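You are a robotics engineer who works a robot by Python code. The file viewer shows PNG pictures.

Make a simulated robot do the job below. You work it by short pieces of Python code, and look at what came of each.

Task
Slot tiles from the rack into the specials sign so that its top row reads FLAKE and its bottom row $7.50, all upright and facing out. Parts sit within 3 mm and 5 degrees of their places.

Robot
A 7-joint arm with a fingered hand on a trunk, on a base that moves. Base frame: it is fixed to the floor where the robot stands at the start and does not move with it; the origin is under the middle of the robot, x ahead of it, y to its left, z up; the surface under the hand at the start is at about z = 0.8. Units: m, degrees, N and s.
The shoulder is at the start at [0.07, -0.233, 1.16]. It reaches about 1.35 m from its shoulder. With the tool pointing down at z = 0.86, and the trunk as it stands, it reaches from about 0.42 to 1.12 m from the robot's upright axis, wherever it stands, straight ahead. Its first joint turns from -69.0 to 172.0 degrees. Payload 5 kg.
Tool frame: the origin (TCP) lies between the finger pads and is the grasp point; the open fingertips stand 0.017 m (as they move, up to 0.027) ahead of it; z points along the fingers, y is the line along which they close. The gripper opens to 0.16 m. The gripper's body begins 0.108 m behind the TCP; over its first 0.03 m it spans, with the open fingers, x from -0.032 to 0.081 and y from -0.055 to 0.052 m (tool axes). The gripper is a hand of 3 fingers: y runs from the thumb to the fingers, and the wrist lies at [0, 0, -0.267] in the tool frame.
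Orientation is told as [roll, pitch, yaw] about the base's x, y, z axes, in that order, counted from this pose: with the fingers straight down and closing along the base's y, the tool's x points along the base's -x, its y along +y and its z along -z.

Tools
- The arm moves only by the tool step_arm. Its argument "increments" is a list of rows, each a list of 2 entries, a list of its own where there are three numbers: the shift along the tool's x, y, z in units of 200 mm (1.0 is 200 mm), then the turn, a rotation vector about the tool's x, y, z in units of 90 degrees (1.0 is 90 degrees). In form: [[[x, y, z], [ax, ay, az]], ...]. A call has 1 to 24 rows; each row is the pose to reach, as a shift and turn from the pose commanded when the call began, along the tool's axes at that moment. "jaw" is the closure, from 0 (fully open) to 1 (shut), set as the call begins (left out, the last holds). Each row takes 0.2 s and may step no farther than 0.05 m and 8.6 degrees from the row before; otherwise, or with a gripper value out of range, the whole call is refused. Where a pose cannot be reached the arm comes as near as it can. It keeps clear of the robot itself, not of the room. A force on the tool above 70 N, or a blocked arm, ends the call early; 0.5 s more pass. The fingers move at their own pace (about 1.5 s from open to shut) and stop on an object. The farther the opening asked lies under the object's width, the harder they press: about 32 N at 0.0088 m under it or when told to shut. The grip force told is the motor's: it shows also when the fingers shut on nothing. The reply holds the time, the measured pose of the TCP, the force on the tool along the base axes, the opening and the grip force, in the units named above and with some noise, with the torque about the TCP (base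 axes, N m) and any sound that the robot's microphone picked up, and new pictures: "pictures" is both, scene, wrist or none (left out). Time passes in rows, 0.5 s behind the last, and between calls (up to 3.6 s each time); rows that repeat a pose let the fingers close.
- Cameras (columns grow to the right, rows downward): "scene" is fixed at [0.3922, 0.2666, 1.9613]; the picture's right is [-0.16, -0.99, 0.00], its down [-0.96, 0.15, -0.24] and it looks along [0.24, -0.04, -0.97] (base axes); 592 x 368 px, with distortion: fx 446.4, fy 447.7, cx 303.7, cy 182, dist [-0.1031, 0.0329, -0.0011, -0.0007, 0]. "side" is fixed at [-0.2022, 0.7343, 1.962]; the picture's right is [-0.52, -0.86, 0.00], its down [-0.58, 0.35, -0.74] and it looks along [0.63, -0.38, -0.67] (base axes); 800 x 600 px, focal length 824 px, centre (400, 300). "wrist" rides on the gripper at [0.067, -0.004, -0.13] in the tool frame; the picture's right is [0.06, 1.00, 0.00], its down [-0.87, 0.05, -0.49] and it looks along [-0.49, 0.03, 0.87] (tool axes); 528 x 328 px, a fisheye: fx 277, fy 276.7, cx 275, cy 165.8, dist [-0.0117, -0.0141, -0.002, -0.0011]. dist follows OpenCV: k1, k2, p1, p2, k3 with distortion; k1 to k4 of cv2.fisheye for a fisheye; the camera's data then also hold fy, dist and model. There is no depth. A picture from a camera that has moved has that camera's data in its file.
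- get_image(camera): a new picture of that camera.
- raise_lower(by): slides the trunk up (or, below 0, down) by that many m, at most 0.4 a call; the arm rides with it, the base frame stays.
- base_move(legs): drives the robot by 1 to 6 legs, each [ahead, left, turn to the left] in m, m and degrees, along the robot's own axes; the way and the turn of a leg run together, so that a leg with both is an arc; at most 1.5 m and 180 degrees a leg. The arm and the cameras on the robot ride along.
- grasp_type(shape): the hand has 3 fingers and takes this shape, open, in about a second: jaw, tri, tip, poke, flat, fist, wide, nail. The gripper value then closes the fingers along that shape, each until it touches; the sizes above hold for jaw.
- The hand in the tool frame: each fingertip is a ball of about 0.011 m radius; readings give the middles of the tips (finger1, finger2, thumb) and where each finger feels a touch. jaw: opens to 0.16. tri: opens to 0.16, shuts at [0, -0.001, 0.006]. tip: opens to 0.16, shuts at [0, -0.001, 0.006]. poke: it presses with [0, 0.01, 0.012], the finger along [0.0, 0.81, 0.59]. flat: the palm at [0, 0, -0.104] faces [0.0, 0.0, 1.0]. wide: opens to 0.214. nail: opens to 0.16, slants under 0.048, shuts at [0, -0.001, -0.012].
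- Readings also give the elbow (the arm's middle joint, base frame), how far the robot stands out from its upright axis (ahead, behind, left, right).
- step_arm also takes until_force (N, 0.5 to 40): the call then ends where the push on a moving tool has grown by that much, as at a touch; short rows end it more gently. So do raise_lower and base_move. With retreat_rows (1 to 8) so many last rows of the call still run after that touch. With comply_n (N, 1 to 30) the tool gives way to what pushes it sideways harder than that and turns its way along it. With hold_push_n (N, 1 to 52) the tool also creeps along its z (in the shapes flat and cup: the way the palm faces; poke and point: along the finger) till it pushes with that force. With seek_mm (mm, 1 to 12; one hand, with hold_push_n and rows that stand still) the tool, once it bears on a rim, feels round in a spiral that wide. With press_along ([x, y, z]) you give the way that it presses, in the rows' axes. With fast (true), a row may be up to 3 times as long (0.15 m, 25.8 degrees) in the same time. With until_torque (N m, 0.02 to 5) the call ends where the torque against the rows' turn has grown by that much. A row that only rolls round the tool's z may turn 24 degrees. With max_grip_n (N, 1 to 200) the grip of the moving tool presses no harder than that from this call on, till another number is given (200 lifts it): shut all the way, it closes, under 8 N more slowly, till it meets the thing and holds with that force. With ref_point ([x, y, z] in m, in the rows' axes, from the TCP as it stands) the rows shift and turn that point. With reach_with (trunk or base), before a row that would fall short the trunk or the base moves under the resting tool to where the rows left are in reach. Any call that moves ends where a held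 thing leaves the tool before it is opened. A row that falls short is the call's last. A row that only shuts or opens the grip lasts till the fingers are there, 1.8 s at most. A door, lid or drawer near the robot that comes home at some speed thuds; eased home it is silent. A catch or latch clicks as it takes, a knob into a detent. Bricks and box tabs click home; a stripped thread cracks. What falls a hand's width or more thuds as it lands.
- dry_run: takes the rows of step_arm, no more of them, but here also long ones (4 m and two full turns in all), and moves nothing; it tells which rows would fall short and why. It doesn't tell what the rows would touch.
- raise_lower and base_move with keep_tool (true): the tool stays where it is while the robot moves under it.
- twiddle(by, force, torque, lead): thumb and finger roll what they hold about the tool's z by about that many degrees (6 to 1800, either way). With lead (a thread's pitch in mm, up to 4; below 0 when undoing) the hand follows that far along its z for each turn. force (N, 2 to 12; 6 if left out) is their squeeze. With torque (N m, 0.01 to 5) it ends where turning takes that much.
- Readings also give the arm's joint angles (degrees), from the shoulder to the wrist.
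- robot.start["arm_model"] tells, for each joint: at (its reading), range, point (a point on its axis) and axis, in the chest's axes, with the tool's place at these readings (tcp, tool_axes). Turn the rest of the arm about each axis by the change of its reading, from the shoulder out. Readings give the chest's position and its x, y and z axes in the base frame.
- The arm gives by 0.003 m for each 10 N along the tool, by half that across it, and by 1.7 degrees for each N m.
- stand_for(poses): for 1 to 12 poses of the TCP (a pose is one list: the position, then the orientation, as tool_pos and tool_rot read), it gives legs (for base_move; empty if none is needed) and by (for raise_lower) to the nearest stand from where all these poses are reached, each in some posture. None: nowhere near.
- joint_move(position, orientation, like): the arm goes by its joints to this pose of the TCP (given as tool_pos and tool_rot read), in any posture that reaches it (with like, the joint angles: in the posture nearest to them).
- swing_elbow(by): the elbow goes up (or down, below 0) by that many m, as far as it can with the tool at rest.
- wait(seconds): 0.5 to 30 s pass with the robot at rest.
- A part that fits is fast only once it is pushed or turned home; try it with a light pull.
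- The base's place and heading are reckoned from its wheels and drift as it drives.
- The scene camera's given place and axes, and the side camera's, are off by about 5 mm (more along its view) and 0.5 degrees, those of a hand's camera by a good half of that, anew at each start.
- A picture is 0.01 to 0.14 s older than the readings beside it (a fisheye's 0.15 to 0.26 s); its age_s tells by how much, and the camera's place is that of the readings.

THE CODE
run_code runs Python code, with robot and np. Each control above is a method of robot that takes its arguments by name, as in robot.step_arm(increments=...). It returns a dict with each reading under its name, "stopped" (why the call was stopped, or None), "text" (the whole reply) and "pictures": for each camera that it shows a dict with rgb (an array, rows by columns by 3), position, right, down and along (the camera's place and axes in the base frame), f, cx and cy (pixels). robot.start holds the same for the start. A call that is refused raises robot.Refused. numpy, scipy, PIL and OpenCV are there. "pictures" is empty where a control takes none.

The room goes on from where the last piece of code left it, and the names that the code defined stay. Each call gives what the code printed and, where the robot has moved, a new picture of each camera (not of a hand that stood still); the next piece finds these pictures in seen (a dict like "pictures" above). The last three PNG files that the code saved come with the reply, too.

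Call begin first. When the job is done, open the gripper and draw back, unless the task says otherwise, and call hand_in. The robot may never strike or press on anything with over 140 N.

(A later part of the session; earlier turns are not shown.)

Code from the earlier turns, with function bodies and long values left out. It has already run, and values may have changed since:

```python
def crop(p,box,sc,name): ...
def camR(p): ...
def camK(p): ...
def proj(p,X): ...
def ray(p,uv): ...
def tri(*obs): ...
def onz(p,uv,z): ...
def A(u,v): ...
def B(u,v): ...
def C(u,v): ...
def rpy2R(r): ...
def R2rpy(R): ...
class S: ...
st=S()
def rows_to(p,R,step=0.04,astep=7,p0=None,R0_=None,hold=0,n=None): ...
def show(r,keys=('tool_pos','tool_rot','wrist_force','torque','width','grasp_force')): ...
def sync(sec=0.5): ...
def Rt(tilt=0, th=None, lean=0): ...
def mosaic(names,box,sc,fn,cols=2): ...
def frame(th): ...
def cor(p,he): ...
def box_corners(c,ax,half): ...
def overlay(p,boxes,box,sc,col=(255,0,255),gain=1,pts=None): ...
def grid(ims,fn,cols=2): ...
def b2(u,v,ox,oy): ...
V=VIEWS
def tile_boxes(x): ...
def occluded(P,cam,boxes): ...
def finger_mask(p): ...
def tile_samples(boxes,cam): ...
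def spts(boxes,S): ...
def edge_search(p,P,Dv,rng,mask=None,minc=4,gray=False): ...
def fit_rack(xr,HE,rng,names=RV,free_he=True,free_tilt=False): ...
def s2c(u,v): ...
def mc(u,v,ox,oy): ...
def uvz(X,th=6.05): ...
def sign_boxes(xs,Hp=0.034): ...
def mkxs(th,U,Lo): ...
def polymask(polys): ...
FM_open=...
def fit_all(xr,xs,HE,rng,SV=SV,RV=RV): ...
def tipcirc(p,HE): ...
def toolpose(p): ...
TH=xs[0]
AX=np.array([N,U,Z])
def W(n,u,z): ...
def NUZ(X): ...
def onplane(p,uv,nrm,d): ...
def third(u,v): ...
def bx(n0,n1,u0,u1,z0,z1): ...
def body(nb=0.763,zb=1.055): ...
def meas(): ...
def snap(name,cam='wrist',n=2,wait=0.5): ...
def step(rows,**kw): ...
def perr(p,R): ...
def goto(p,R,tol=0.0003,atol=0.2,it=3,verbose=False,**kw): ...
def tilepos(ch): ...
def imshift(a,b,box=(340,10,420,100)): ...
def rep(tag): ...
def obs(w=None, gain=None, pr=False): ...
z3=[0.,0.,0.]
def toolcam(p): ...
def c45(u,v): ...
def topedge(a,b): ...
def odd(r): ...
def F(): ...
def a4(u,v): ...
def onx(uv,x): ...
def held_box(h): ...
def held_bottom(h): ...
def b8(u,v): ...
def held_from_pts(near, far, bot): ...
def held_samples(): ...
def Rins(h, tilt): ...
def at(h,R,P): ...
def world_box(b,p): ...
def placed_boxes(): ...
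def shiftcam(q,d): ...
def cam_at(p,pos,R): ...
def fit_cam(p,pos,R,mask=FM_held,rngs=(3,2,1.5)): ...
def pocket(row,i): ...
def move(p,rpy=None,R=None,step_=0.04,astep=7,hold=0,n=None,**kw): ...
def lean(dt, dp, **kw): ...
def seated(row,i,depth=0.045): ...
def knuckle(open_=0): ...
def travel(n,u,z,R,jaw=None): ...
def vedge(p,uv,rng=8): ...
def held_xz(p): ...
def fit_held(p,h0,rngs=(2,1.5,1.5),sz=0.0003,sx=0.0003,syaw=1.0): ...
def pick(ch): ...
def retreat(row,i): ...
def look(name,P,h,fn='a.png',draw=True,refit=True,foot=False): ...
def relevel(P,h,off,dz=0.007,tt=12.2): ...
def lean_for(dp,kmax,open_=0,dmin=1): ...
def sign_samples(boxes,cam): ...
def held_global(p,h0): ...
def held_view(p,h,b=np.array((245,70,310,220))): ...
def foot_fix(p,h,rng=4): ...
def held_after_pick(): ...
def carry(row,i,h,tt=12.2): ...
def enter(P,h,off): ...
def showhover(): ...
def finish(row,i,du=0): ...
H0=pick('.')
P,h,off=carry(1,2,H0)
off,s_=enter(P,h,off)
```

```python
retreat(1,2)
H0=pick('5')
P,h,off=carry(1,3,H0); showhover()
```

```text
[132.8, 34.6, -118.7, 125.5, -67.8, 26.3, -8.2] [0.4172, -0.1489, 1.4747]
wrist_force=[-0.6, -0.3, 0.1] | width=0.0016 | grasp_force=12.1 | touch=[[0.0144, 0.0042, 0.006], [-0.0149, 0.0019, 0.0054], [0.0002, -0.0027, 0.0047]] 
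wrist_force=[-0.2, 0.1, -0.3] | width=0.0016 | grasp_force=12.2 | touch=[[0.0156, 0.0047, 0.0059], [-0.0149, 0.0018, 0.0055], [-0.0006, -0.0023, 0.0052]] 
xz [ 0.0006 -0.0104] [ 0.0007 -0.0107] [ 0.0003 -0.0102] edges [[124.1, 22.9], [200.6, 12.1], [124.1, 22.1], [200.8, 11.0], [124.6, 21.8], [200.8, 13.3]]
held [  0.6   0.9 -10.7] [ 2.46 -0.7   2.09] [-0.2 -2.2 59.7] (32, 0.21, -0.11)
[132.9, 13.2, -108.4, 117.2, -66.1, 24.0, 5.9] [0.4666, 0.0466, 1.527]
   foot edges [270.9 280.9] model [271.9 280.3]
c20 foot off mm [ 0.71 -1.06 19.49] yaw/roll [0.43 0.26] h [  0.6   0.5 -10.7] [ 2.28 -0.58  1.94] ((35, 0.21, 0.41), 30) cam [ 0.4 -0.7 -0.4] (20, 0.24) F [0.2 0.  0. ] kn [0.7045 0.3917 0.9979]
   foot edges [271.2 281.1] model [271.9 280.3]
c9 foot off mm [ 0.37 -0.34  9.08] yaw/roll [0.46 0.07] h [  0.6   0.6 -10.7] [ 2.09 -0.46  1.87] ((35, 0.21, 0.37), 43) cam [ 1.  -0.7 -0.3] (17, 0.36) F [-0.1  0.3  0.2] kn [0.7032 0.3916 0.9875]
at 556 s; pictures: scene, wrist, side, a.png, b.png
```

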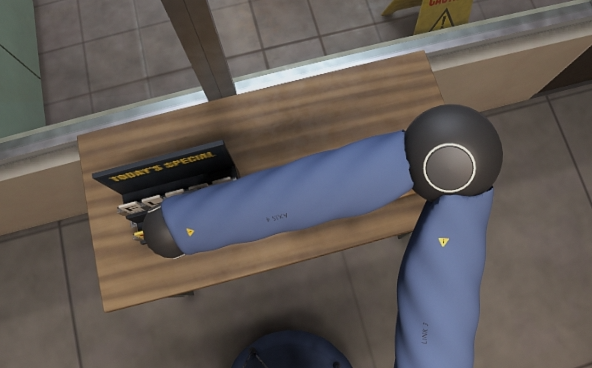

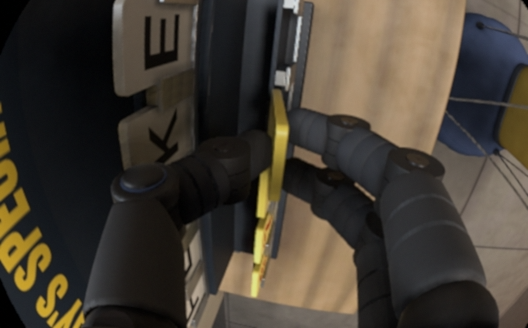

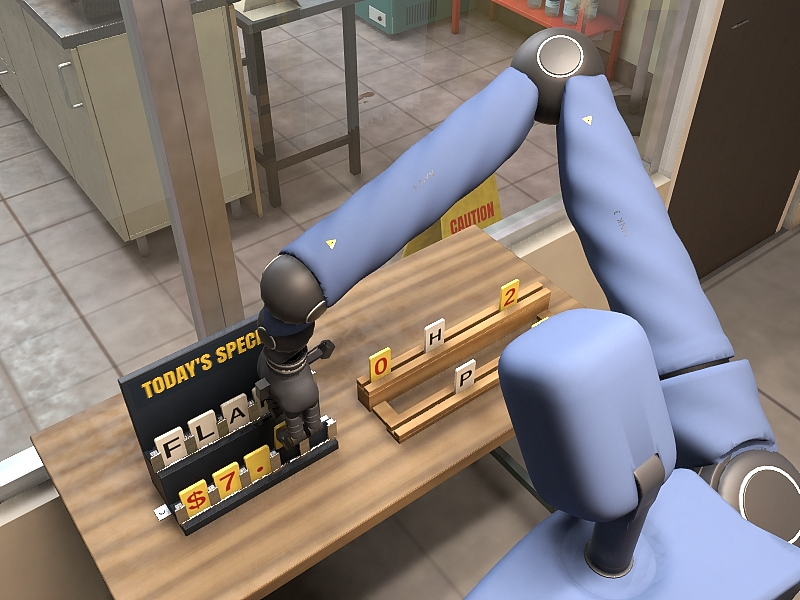

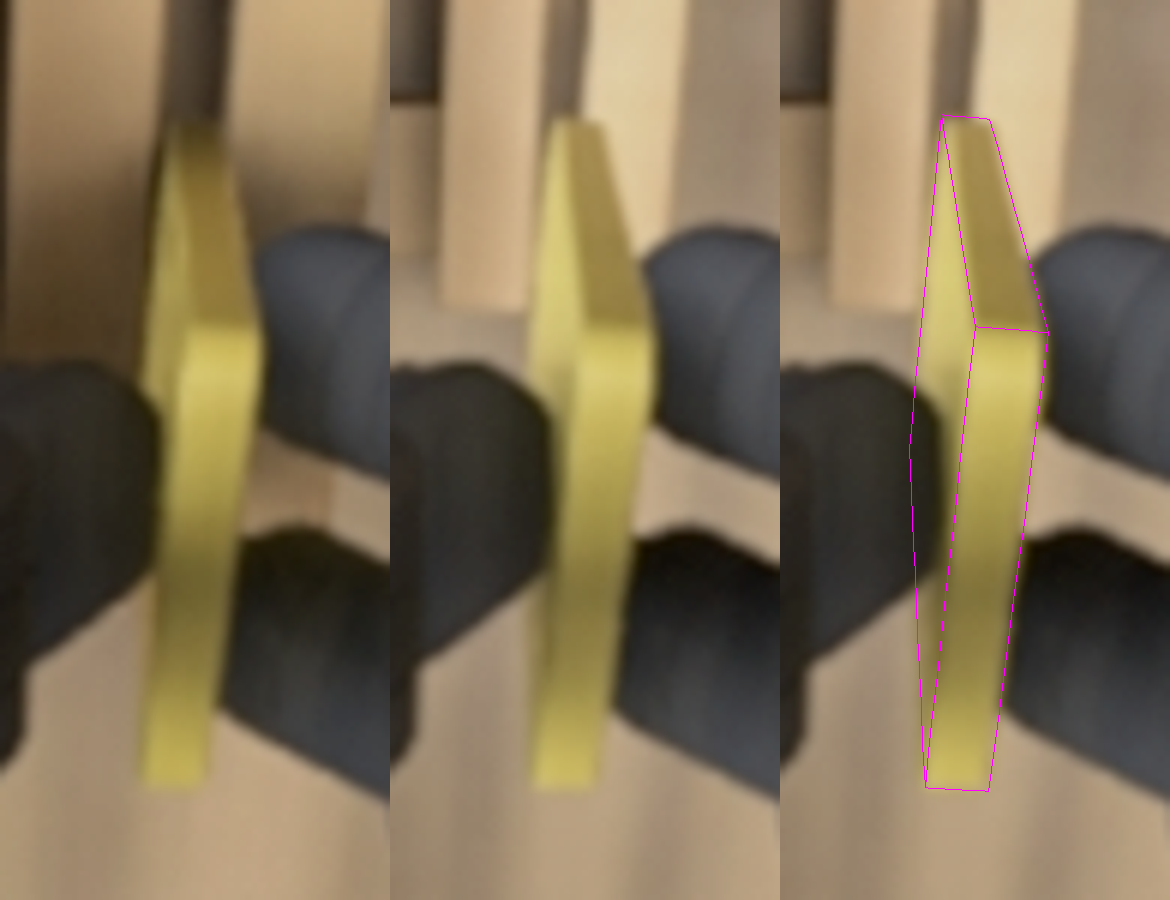

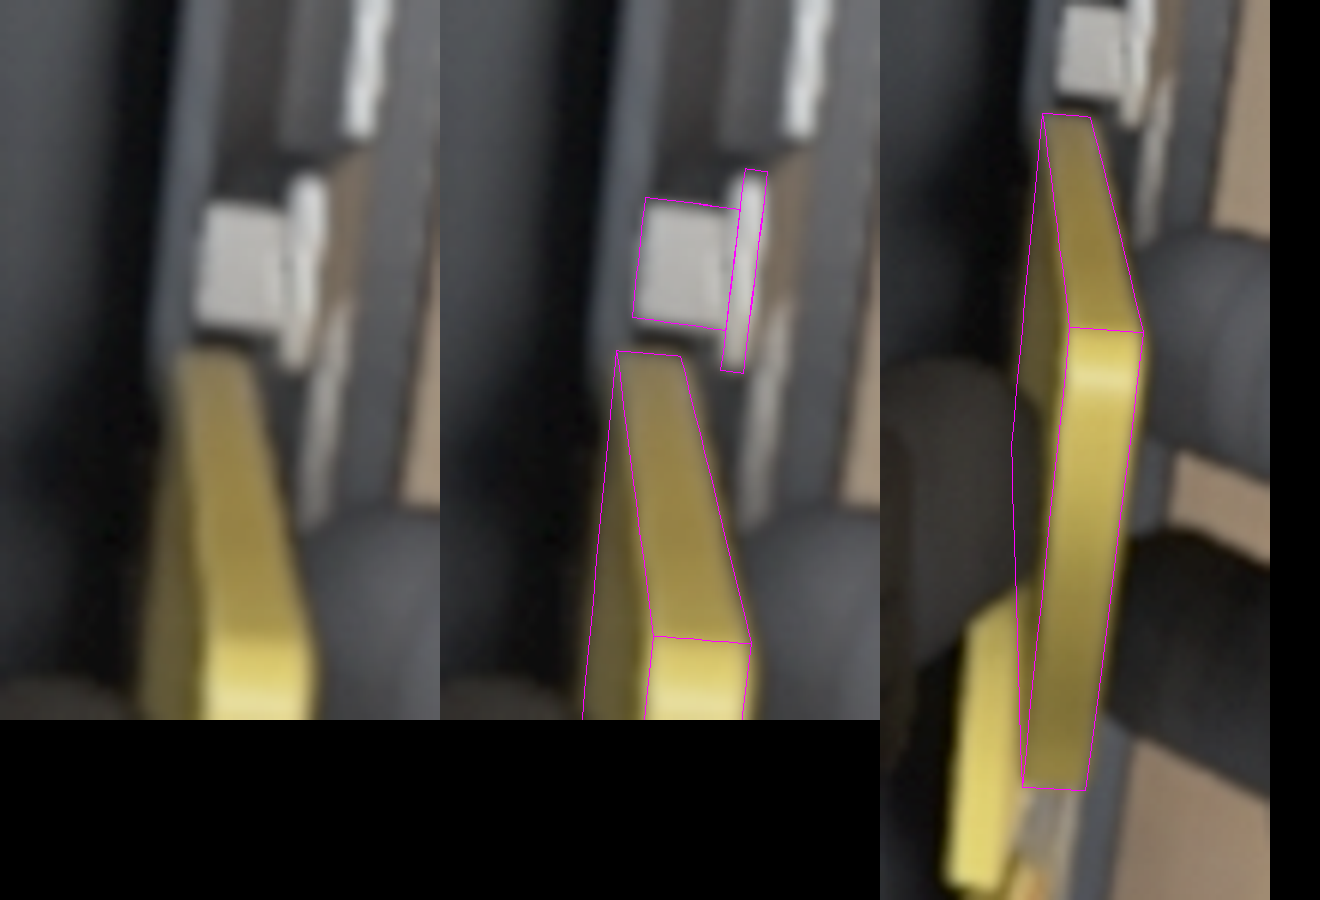

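```python
off,s_=enter(P,h,off)
```

```text
e3 foot off mm [0.13 0.76 2.68] yaw/roll [0.54 0.12] h [  0.6   0.6 -10.7] [ 2.09 -0.46  1.87] None cam [ 1.2  0.5 -0.5] (15, 0.2) F [ 0.   0.  -0.2] kn [0.7029 0.3916 0.9814]
e-5 foot off mm [ 0.78  0.38 -4.2 ] yaw/roll [0.4  0.12] h [  0.5   0.5 -10.7] [ 2.13 -0.46  1.89] (34, 0.24, 0.34) cam [ 1.3  0.  -0.1] (11, 0.2) F [ 0.3  0.1 -0.5] kn [0.7032 0.3918 0.974 ]
at 559 s; pictures: scene, wrist, side, b.png
```

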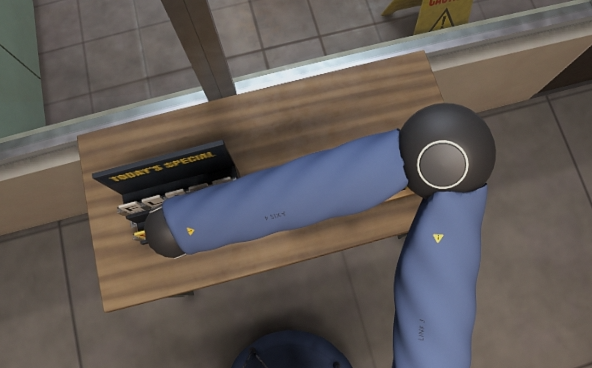

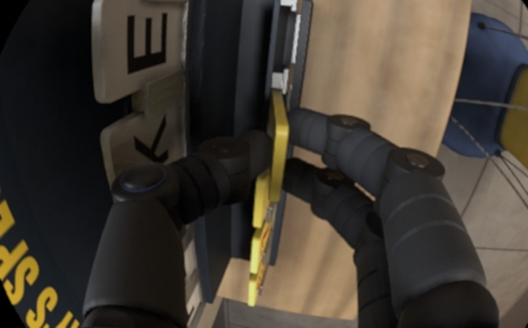

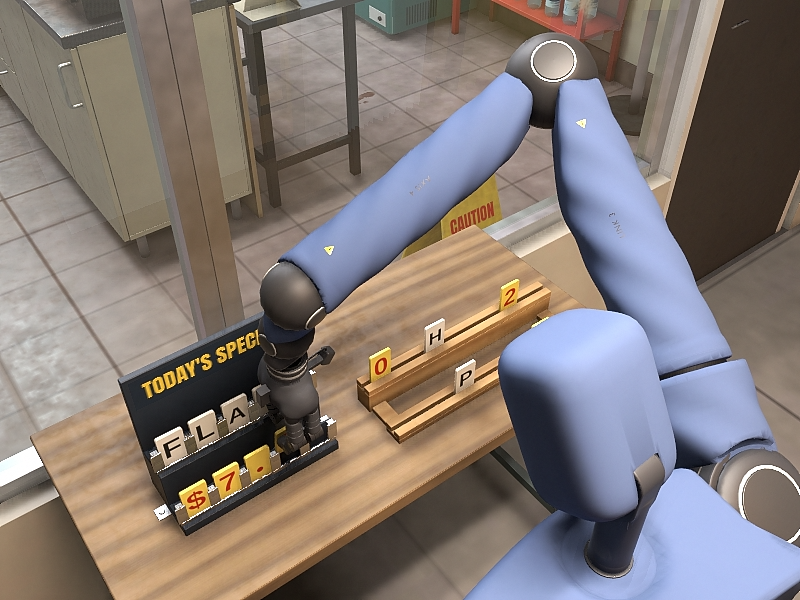

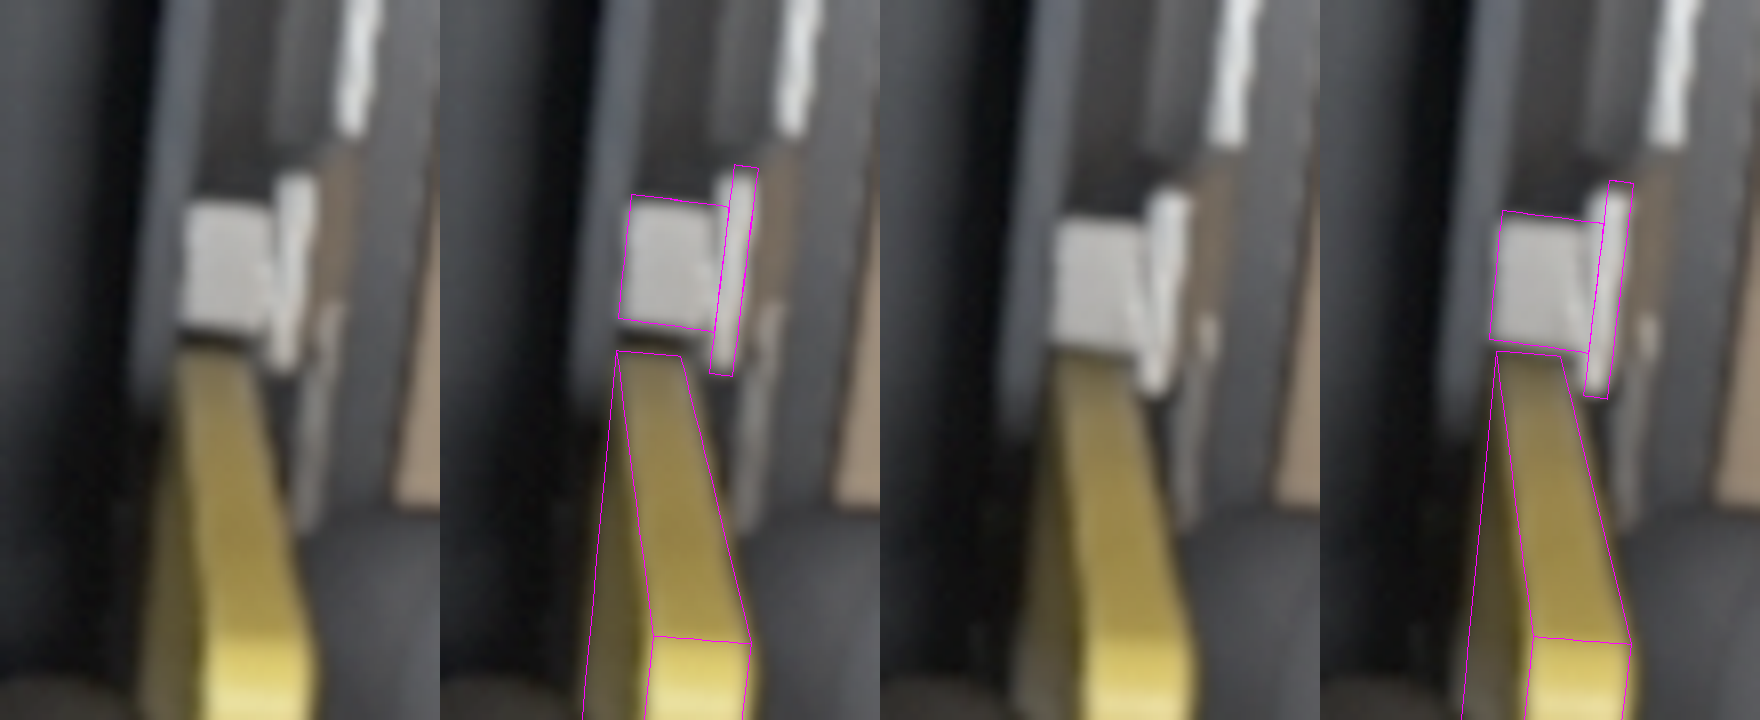

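```python
finish(1,3,du=-0.0006)
```

```text
grip off -0.01214382581606388
F [ 0.0776 -0.2097 -0.3   ] [[0.0163, 0.0025, 0.0066], [-0.0145, 0.0019, 0.0074], [0.0006, -0.0029, 0.0049]]
F [-0.6317  0.0189  0.08  ] [[0.0154, 0.0035, 0.0079], [-0.0147, 0.0018, 0.0082], [0.0, -0.0038, 0.0034]] [0.7039 0.3912 0.9718]
F [-0.1486  0.3885 -0.07  ] None [0.7073 0.3913 0.9747] [] [-16.5, 1.0, 97.8]
at 563 s; pictures: scene, wrist, side, a.png
```

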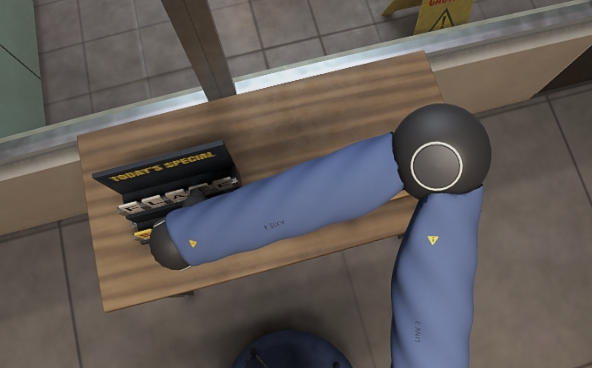

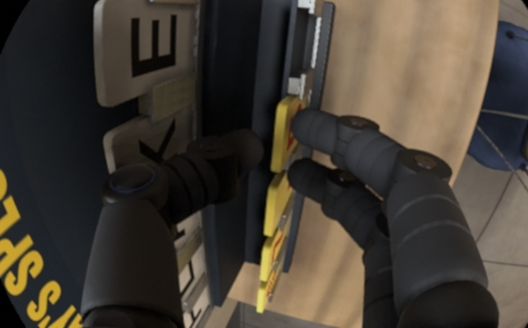

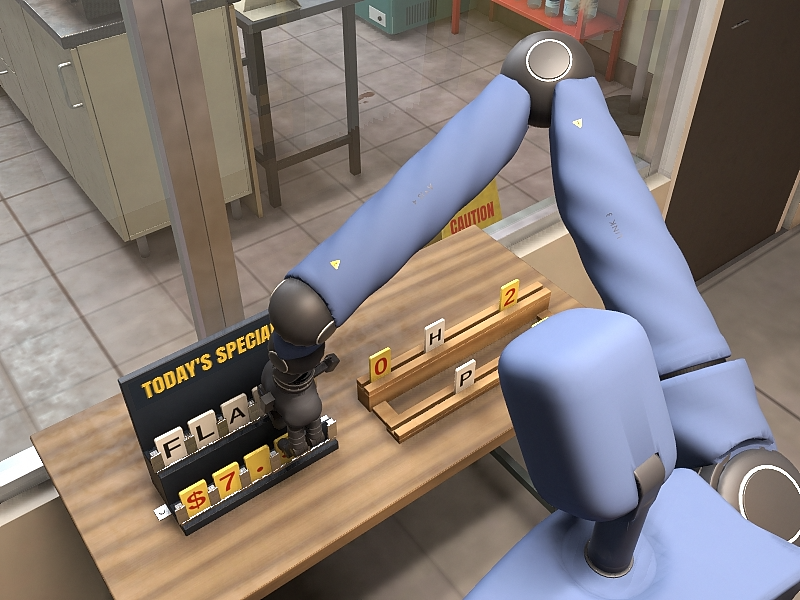

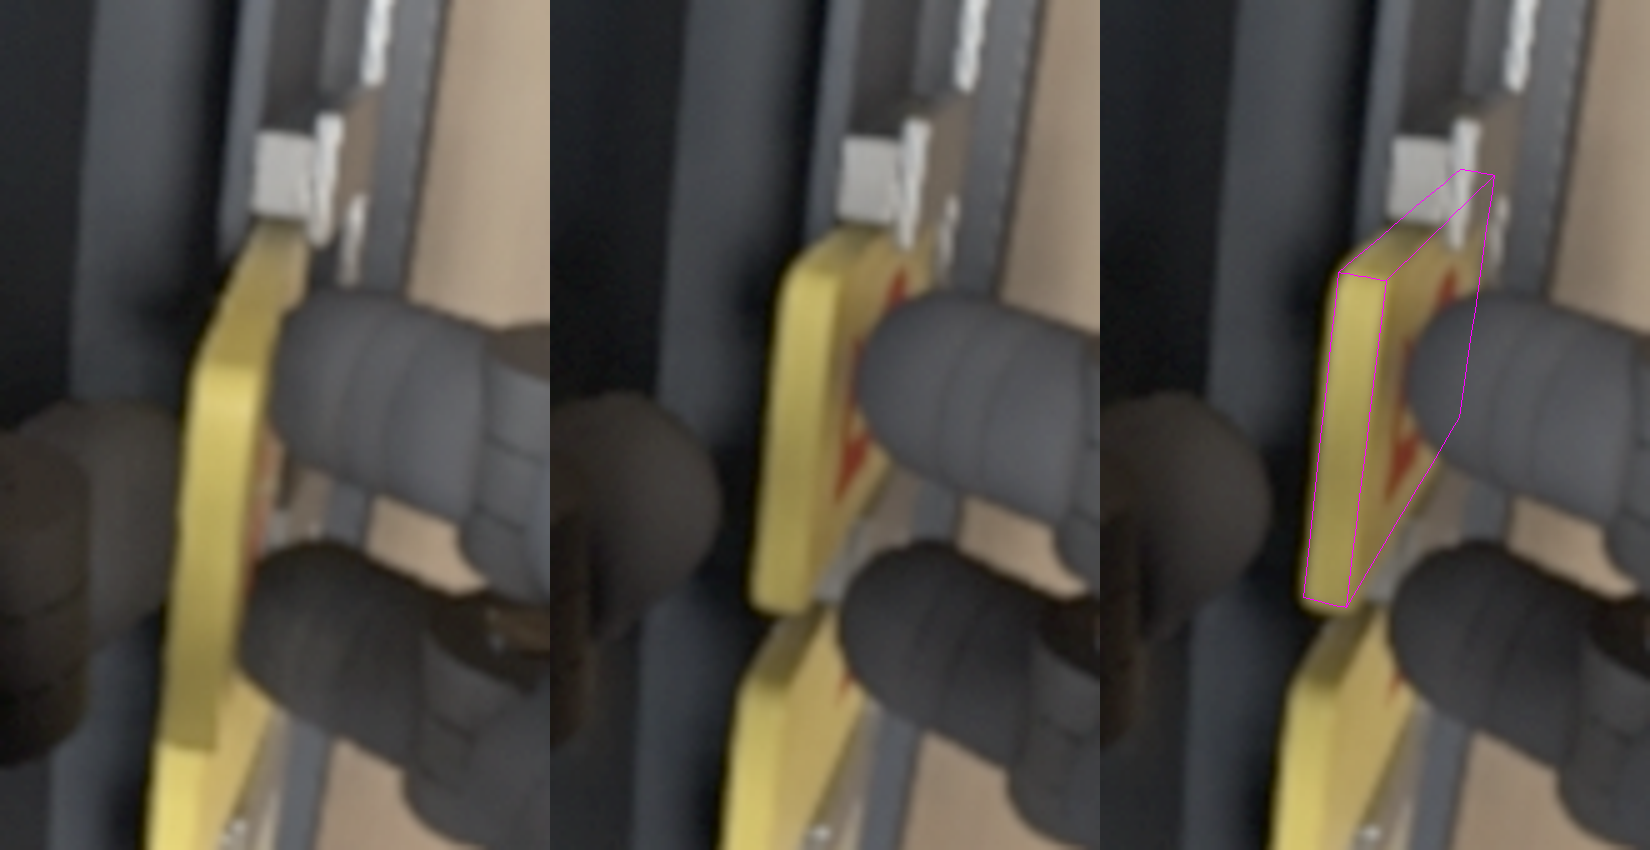

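```python
retreat(1,3)
H0=pick('0')
P,h,off=carry(1,4,H0); showhover()
```

```text
[130.4, 30.2, -121.2, 112.8, -68.4, 28.0, -17.3] [0.4455, -0.113, 1.4726]
wrist_force=[0.3, -0.5, -0.4] | width=0.001 | grasp_force=12.8 | touch=[[0.0149, 0.0036, 0.0061], [-0.0149, 0.0025, 0.0063], [0.0004, -0.0035, 0.0052]] 
wrist_force=[-0.3, -0.2, -0.3] | width=0.001 | grasp_force=12.2 | touch=[[0.0156, 0.0043, 0.0053], [-0.0149, 0.0025, 0.0061], [0.0002, -0.0021, 0.0053]] 
xz [ 0.0007 -0.0115] [-0.0002 -0.0107] [-0.     -0.0113] edges [[124.9, 21.4], [202.1, 23.2], [126.1, 18.4], [202.3, 25.3], [126.1, 20.0], [202.8, 63.3]]
held [ -0.3   1.5 -10.8] [ 2.53 -0.54  1.13] [-0.9 -1.6 59.6] (30, 0.27, -0.32)
[133.9, 19.2, -110.7, 120.3, -65.8, 23.6, 3.5] [0.4528, -0.0085, 1.5277]
   foot edges [270.5 281.4] model [272.2 280.6]
c20 foot off mm [-0.72  0.18 20.97] yaw/roll [-0.59 -0.05] h [ -0.2   1.  -10.7] [ 2.3  -0.34  1.88] ((30, 0.28, 0.4), 56) cam [-0.8 -0.1  0.7] (25, 0.18) F [0.1 0.  0.1] kn [0.7051 0.3342 0.9981]
   foot edges [271.  281.4] model [272.3 280.7]
c9 foot off mm [ 0.21 -0.32  8.93] yaw/roll [0.43 0.02] h [ -0.2   1.  -10.8] [ 2.28 -0.28  1.87] ((31, 0.23, 0.41), 62) cam [-0.1  0.   0.5] (24, 0.26) F [ 0.  -0.1 -0.2] kn [0.705  0.334  0.9864]
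at 600 s; pictures: scene, wrist, side, a.png, b.png
```

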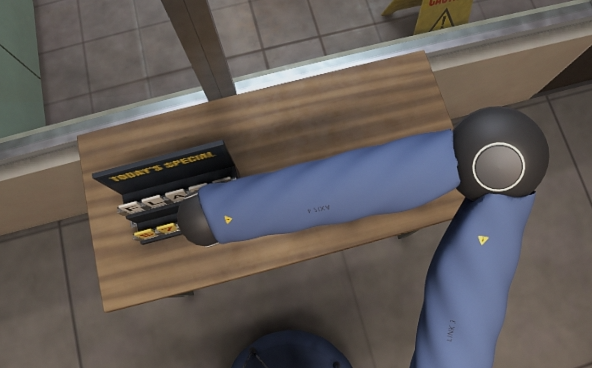

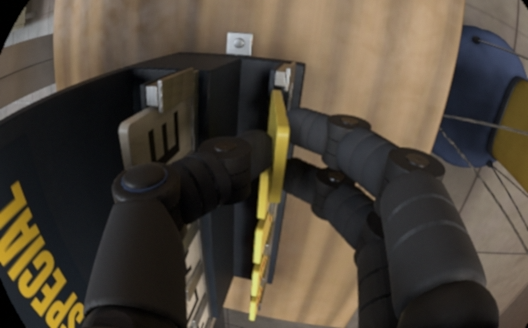

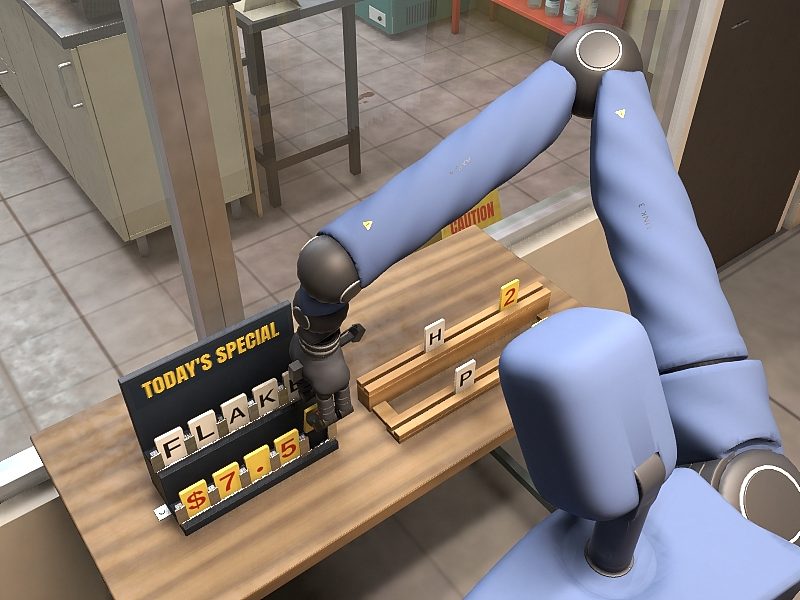

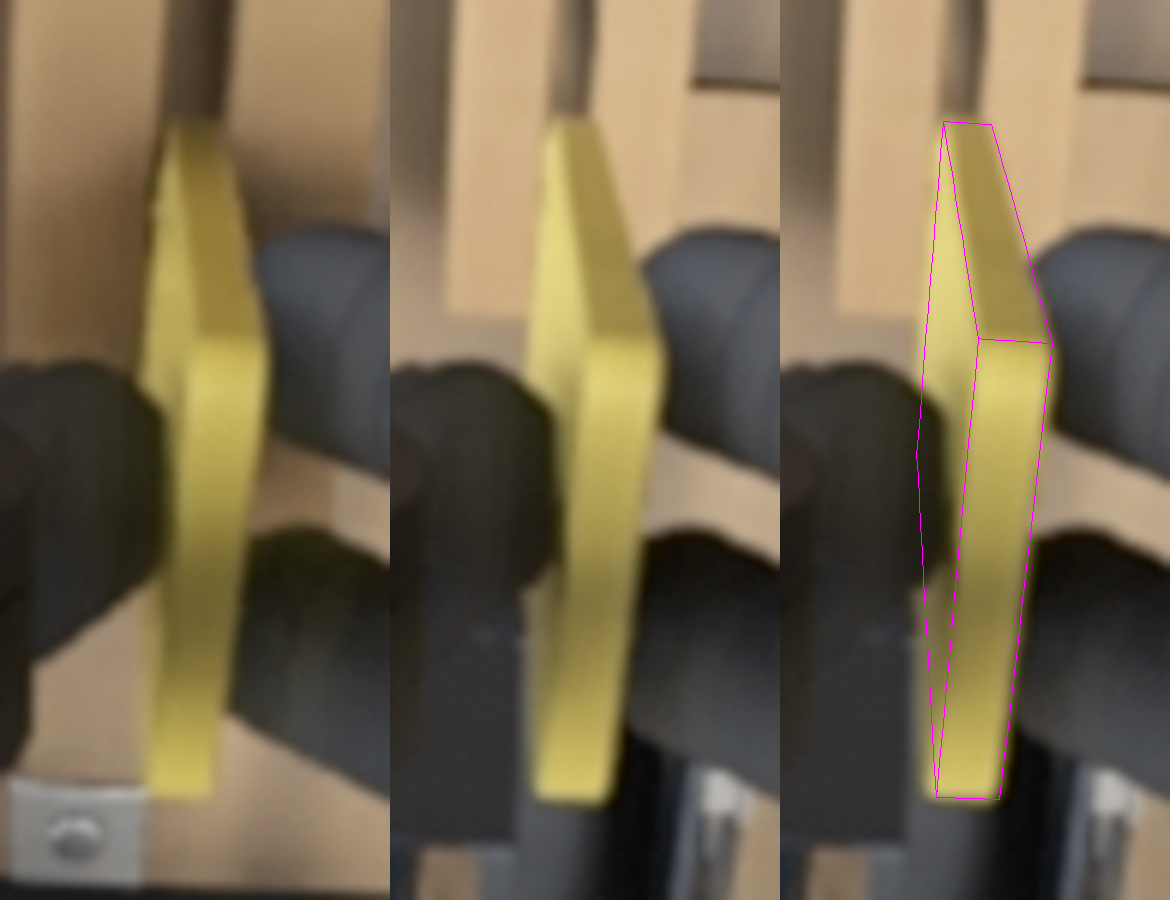

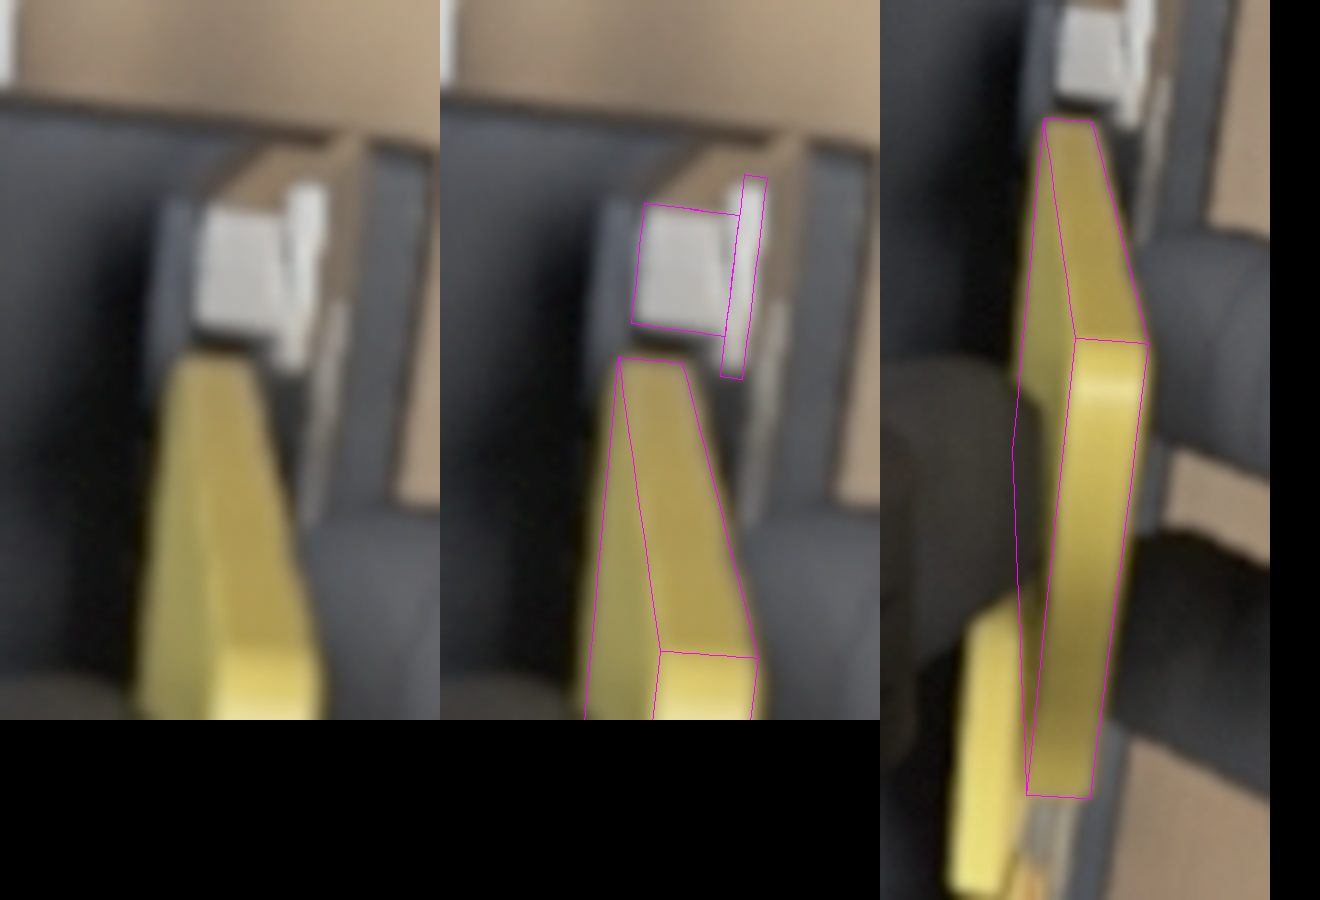

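```python
off,s_=enter(P,h,off)
```

```text
e3 foot off mm [ 0.63 -1.37  2.92] yaw/roll [0.47 0.14] h [ -0.2   1.  -10.8] [ 2.28 -0.28  1.87] None cam [ 0.4 -0.6  0.2] (18, 0.34) F [-0.4  0.2 -0.3] kn [0.7046 0.334  0.9808]
e-5 foot off mm [ 0.75 -0.98 -5.47] yaw/roll [0.34 0.16] h [ -0.3   1.1 -10.8] [ 2.51 -0.28  1.87] (33, 0.2, 0.33) cam [ 0.5 -0.9 -0.3] (14, 0.38) F [ 0.1  0.1 -0.3] kn [0.7042 0.3347 0.9727]
at 603 s; pictures: scene, wrist, side, b.png
```

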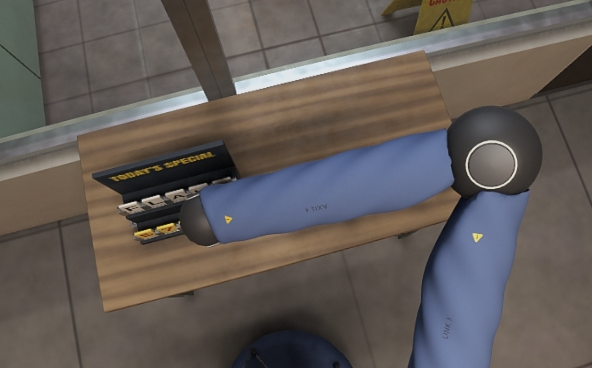

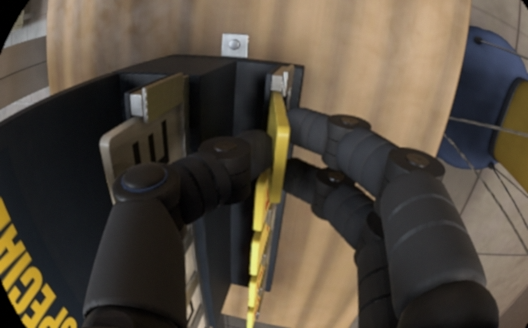

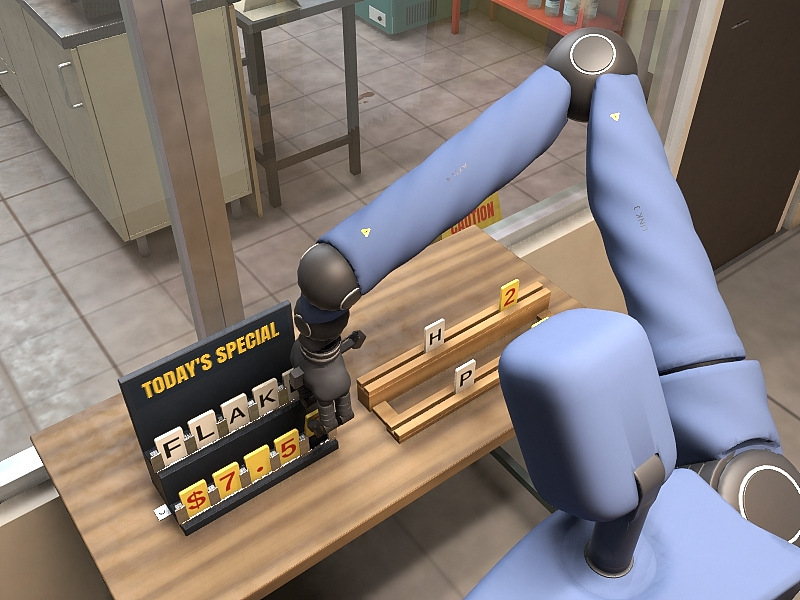

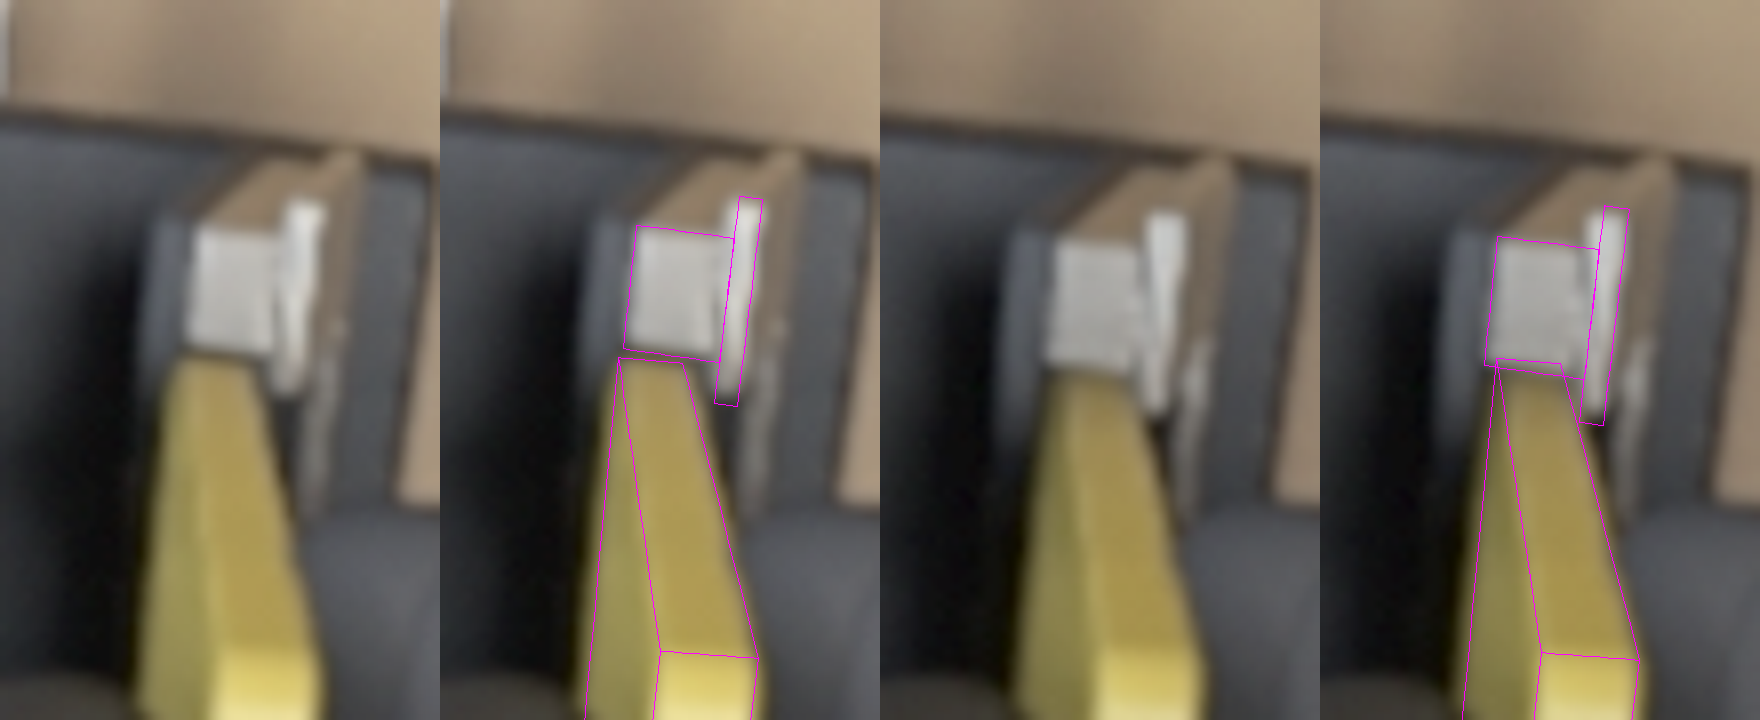

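```python
finish(1,4)
```

```text
grip off -0.011460534521019361
F [-0.0558  0.4085  0.4   ] [[0.0164, 0.0026, 0.0064], [-0.0148, 0.0019, 0.0071], [0.0005, -0.0028, 0.0048]]
F [ 0.0641 -0.0573 -0.22  ] [[0.0162, 0.0026, 0.007], [-0.0151, 0.0027, 0.0078], [-0.0001, -0.0034, 0.0042]] [0.7038 0.3347 0.9708]
F [-0.0362 -0.1469  0.23  ] None [0.7073 0.3348 0.9736] [] [-16.7, 1.1, 98.0]
at 607 s; pictures: scene, wrist, side, a.png
```

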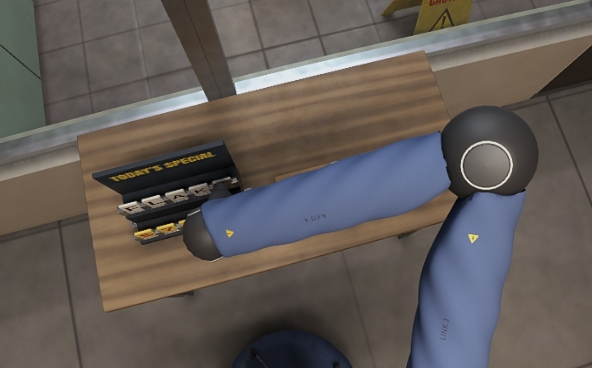

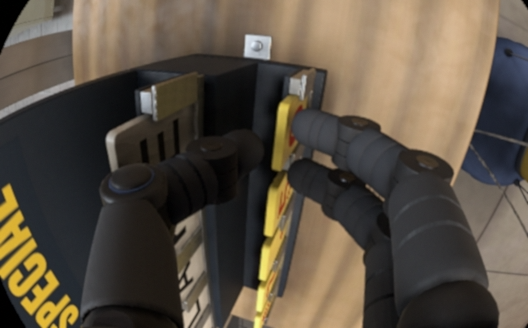

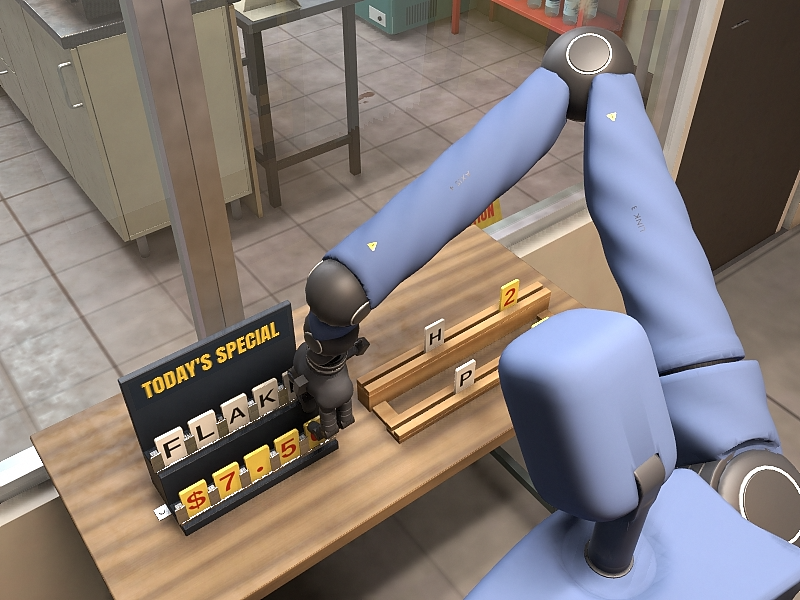

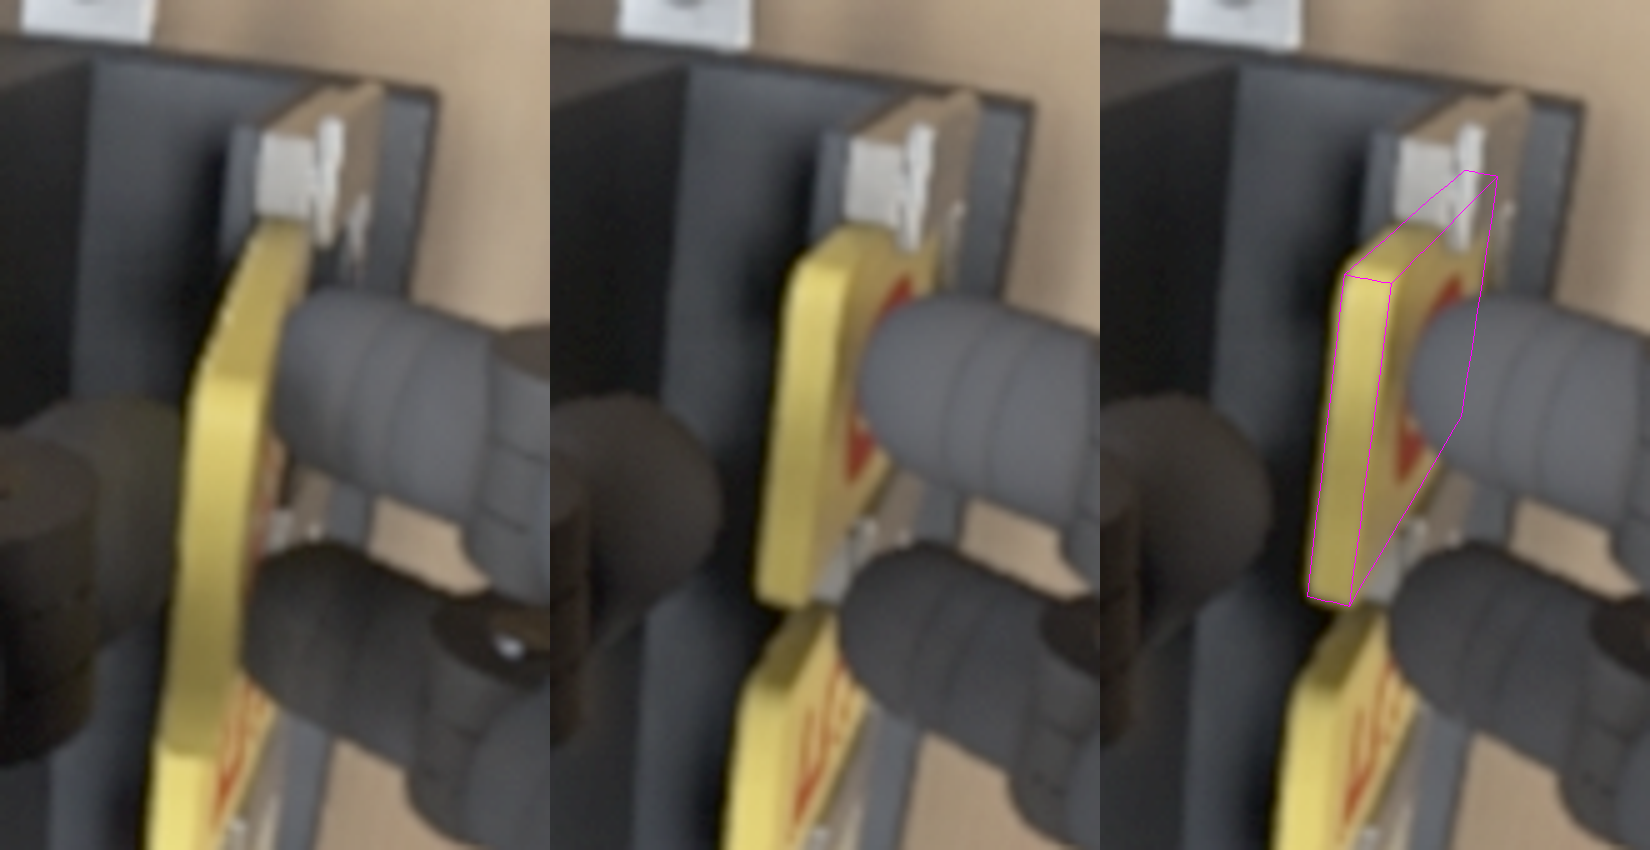

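```python
retreat(1,4)
travel(0.60,0.36,1.08,Rt(0))
Rf=rpy2R([0,-25,TH])
pf=W(0.57,0.445,0.985)
travel(0.57,0.445,1.08,rpy2R([0,0,TH]))
step([[z3,z3]]*3,jaw=0.0)
print(robot.dry_run(increments=rows_to(pf,Rf,n=8))['text'])
r=move(pf,R=Rf,step_=0.02,until_force=5); obs(pr=True)
p=snap('v1',n=3)
q,d,e=fit_cam(p,st.p,st.R,mask=FM_open); print(d,e)
bxs=[seated(r_,i) for r_ in(0,1) for i in range(5)]
b=np.array((110,40,440,260))
overlay(q,[],b,5,gain=1.3).rotate(180).save('a.png'); overlay(q,bxs,b,5,gain=1.3).rotate(180).save('b.png')
```

```text
every row is in reach
fingertips at the last pose, as now bent (base frame): [[0.496, 0.594, 0.973], [0.523, 0.596, 0.986], [0.529, 0.413, 0.98]]
  dev cam [-0.3  0.5 -0.4] read [-0.1  0.1  0.1] rot [ 0.05  0.14 -0.1 ]
[-0.0016 -0.0003  0.0002  0.2208  0.0283  0.02  ] (97, 0.34)
at 623 s; pictures: scene, wrist, side, a.png, b.png
```

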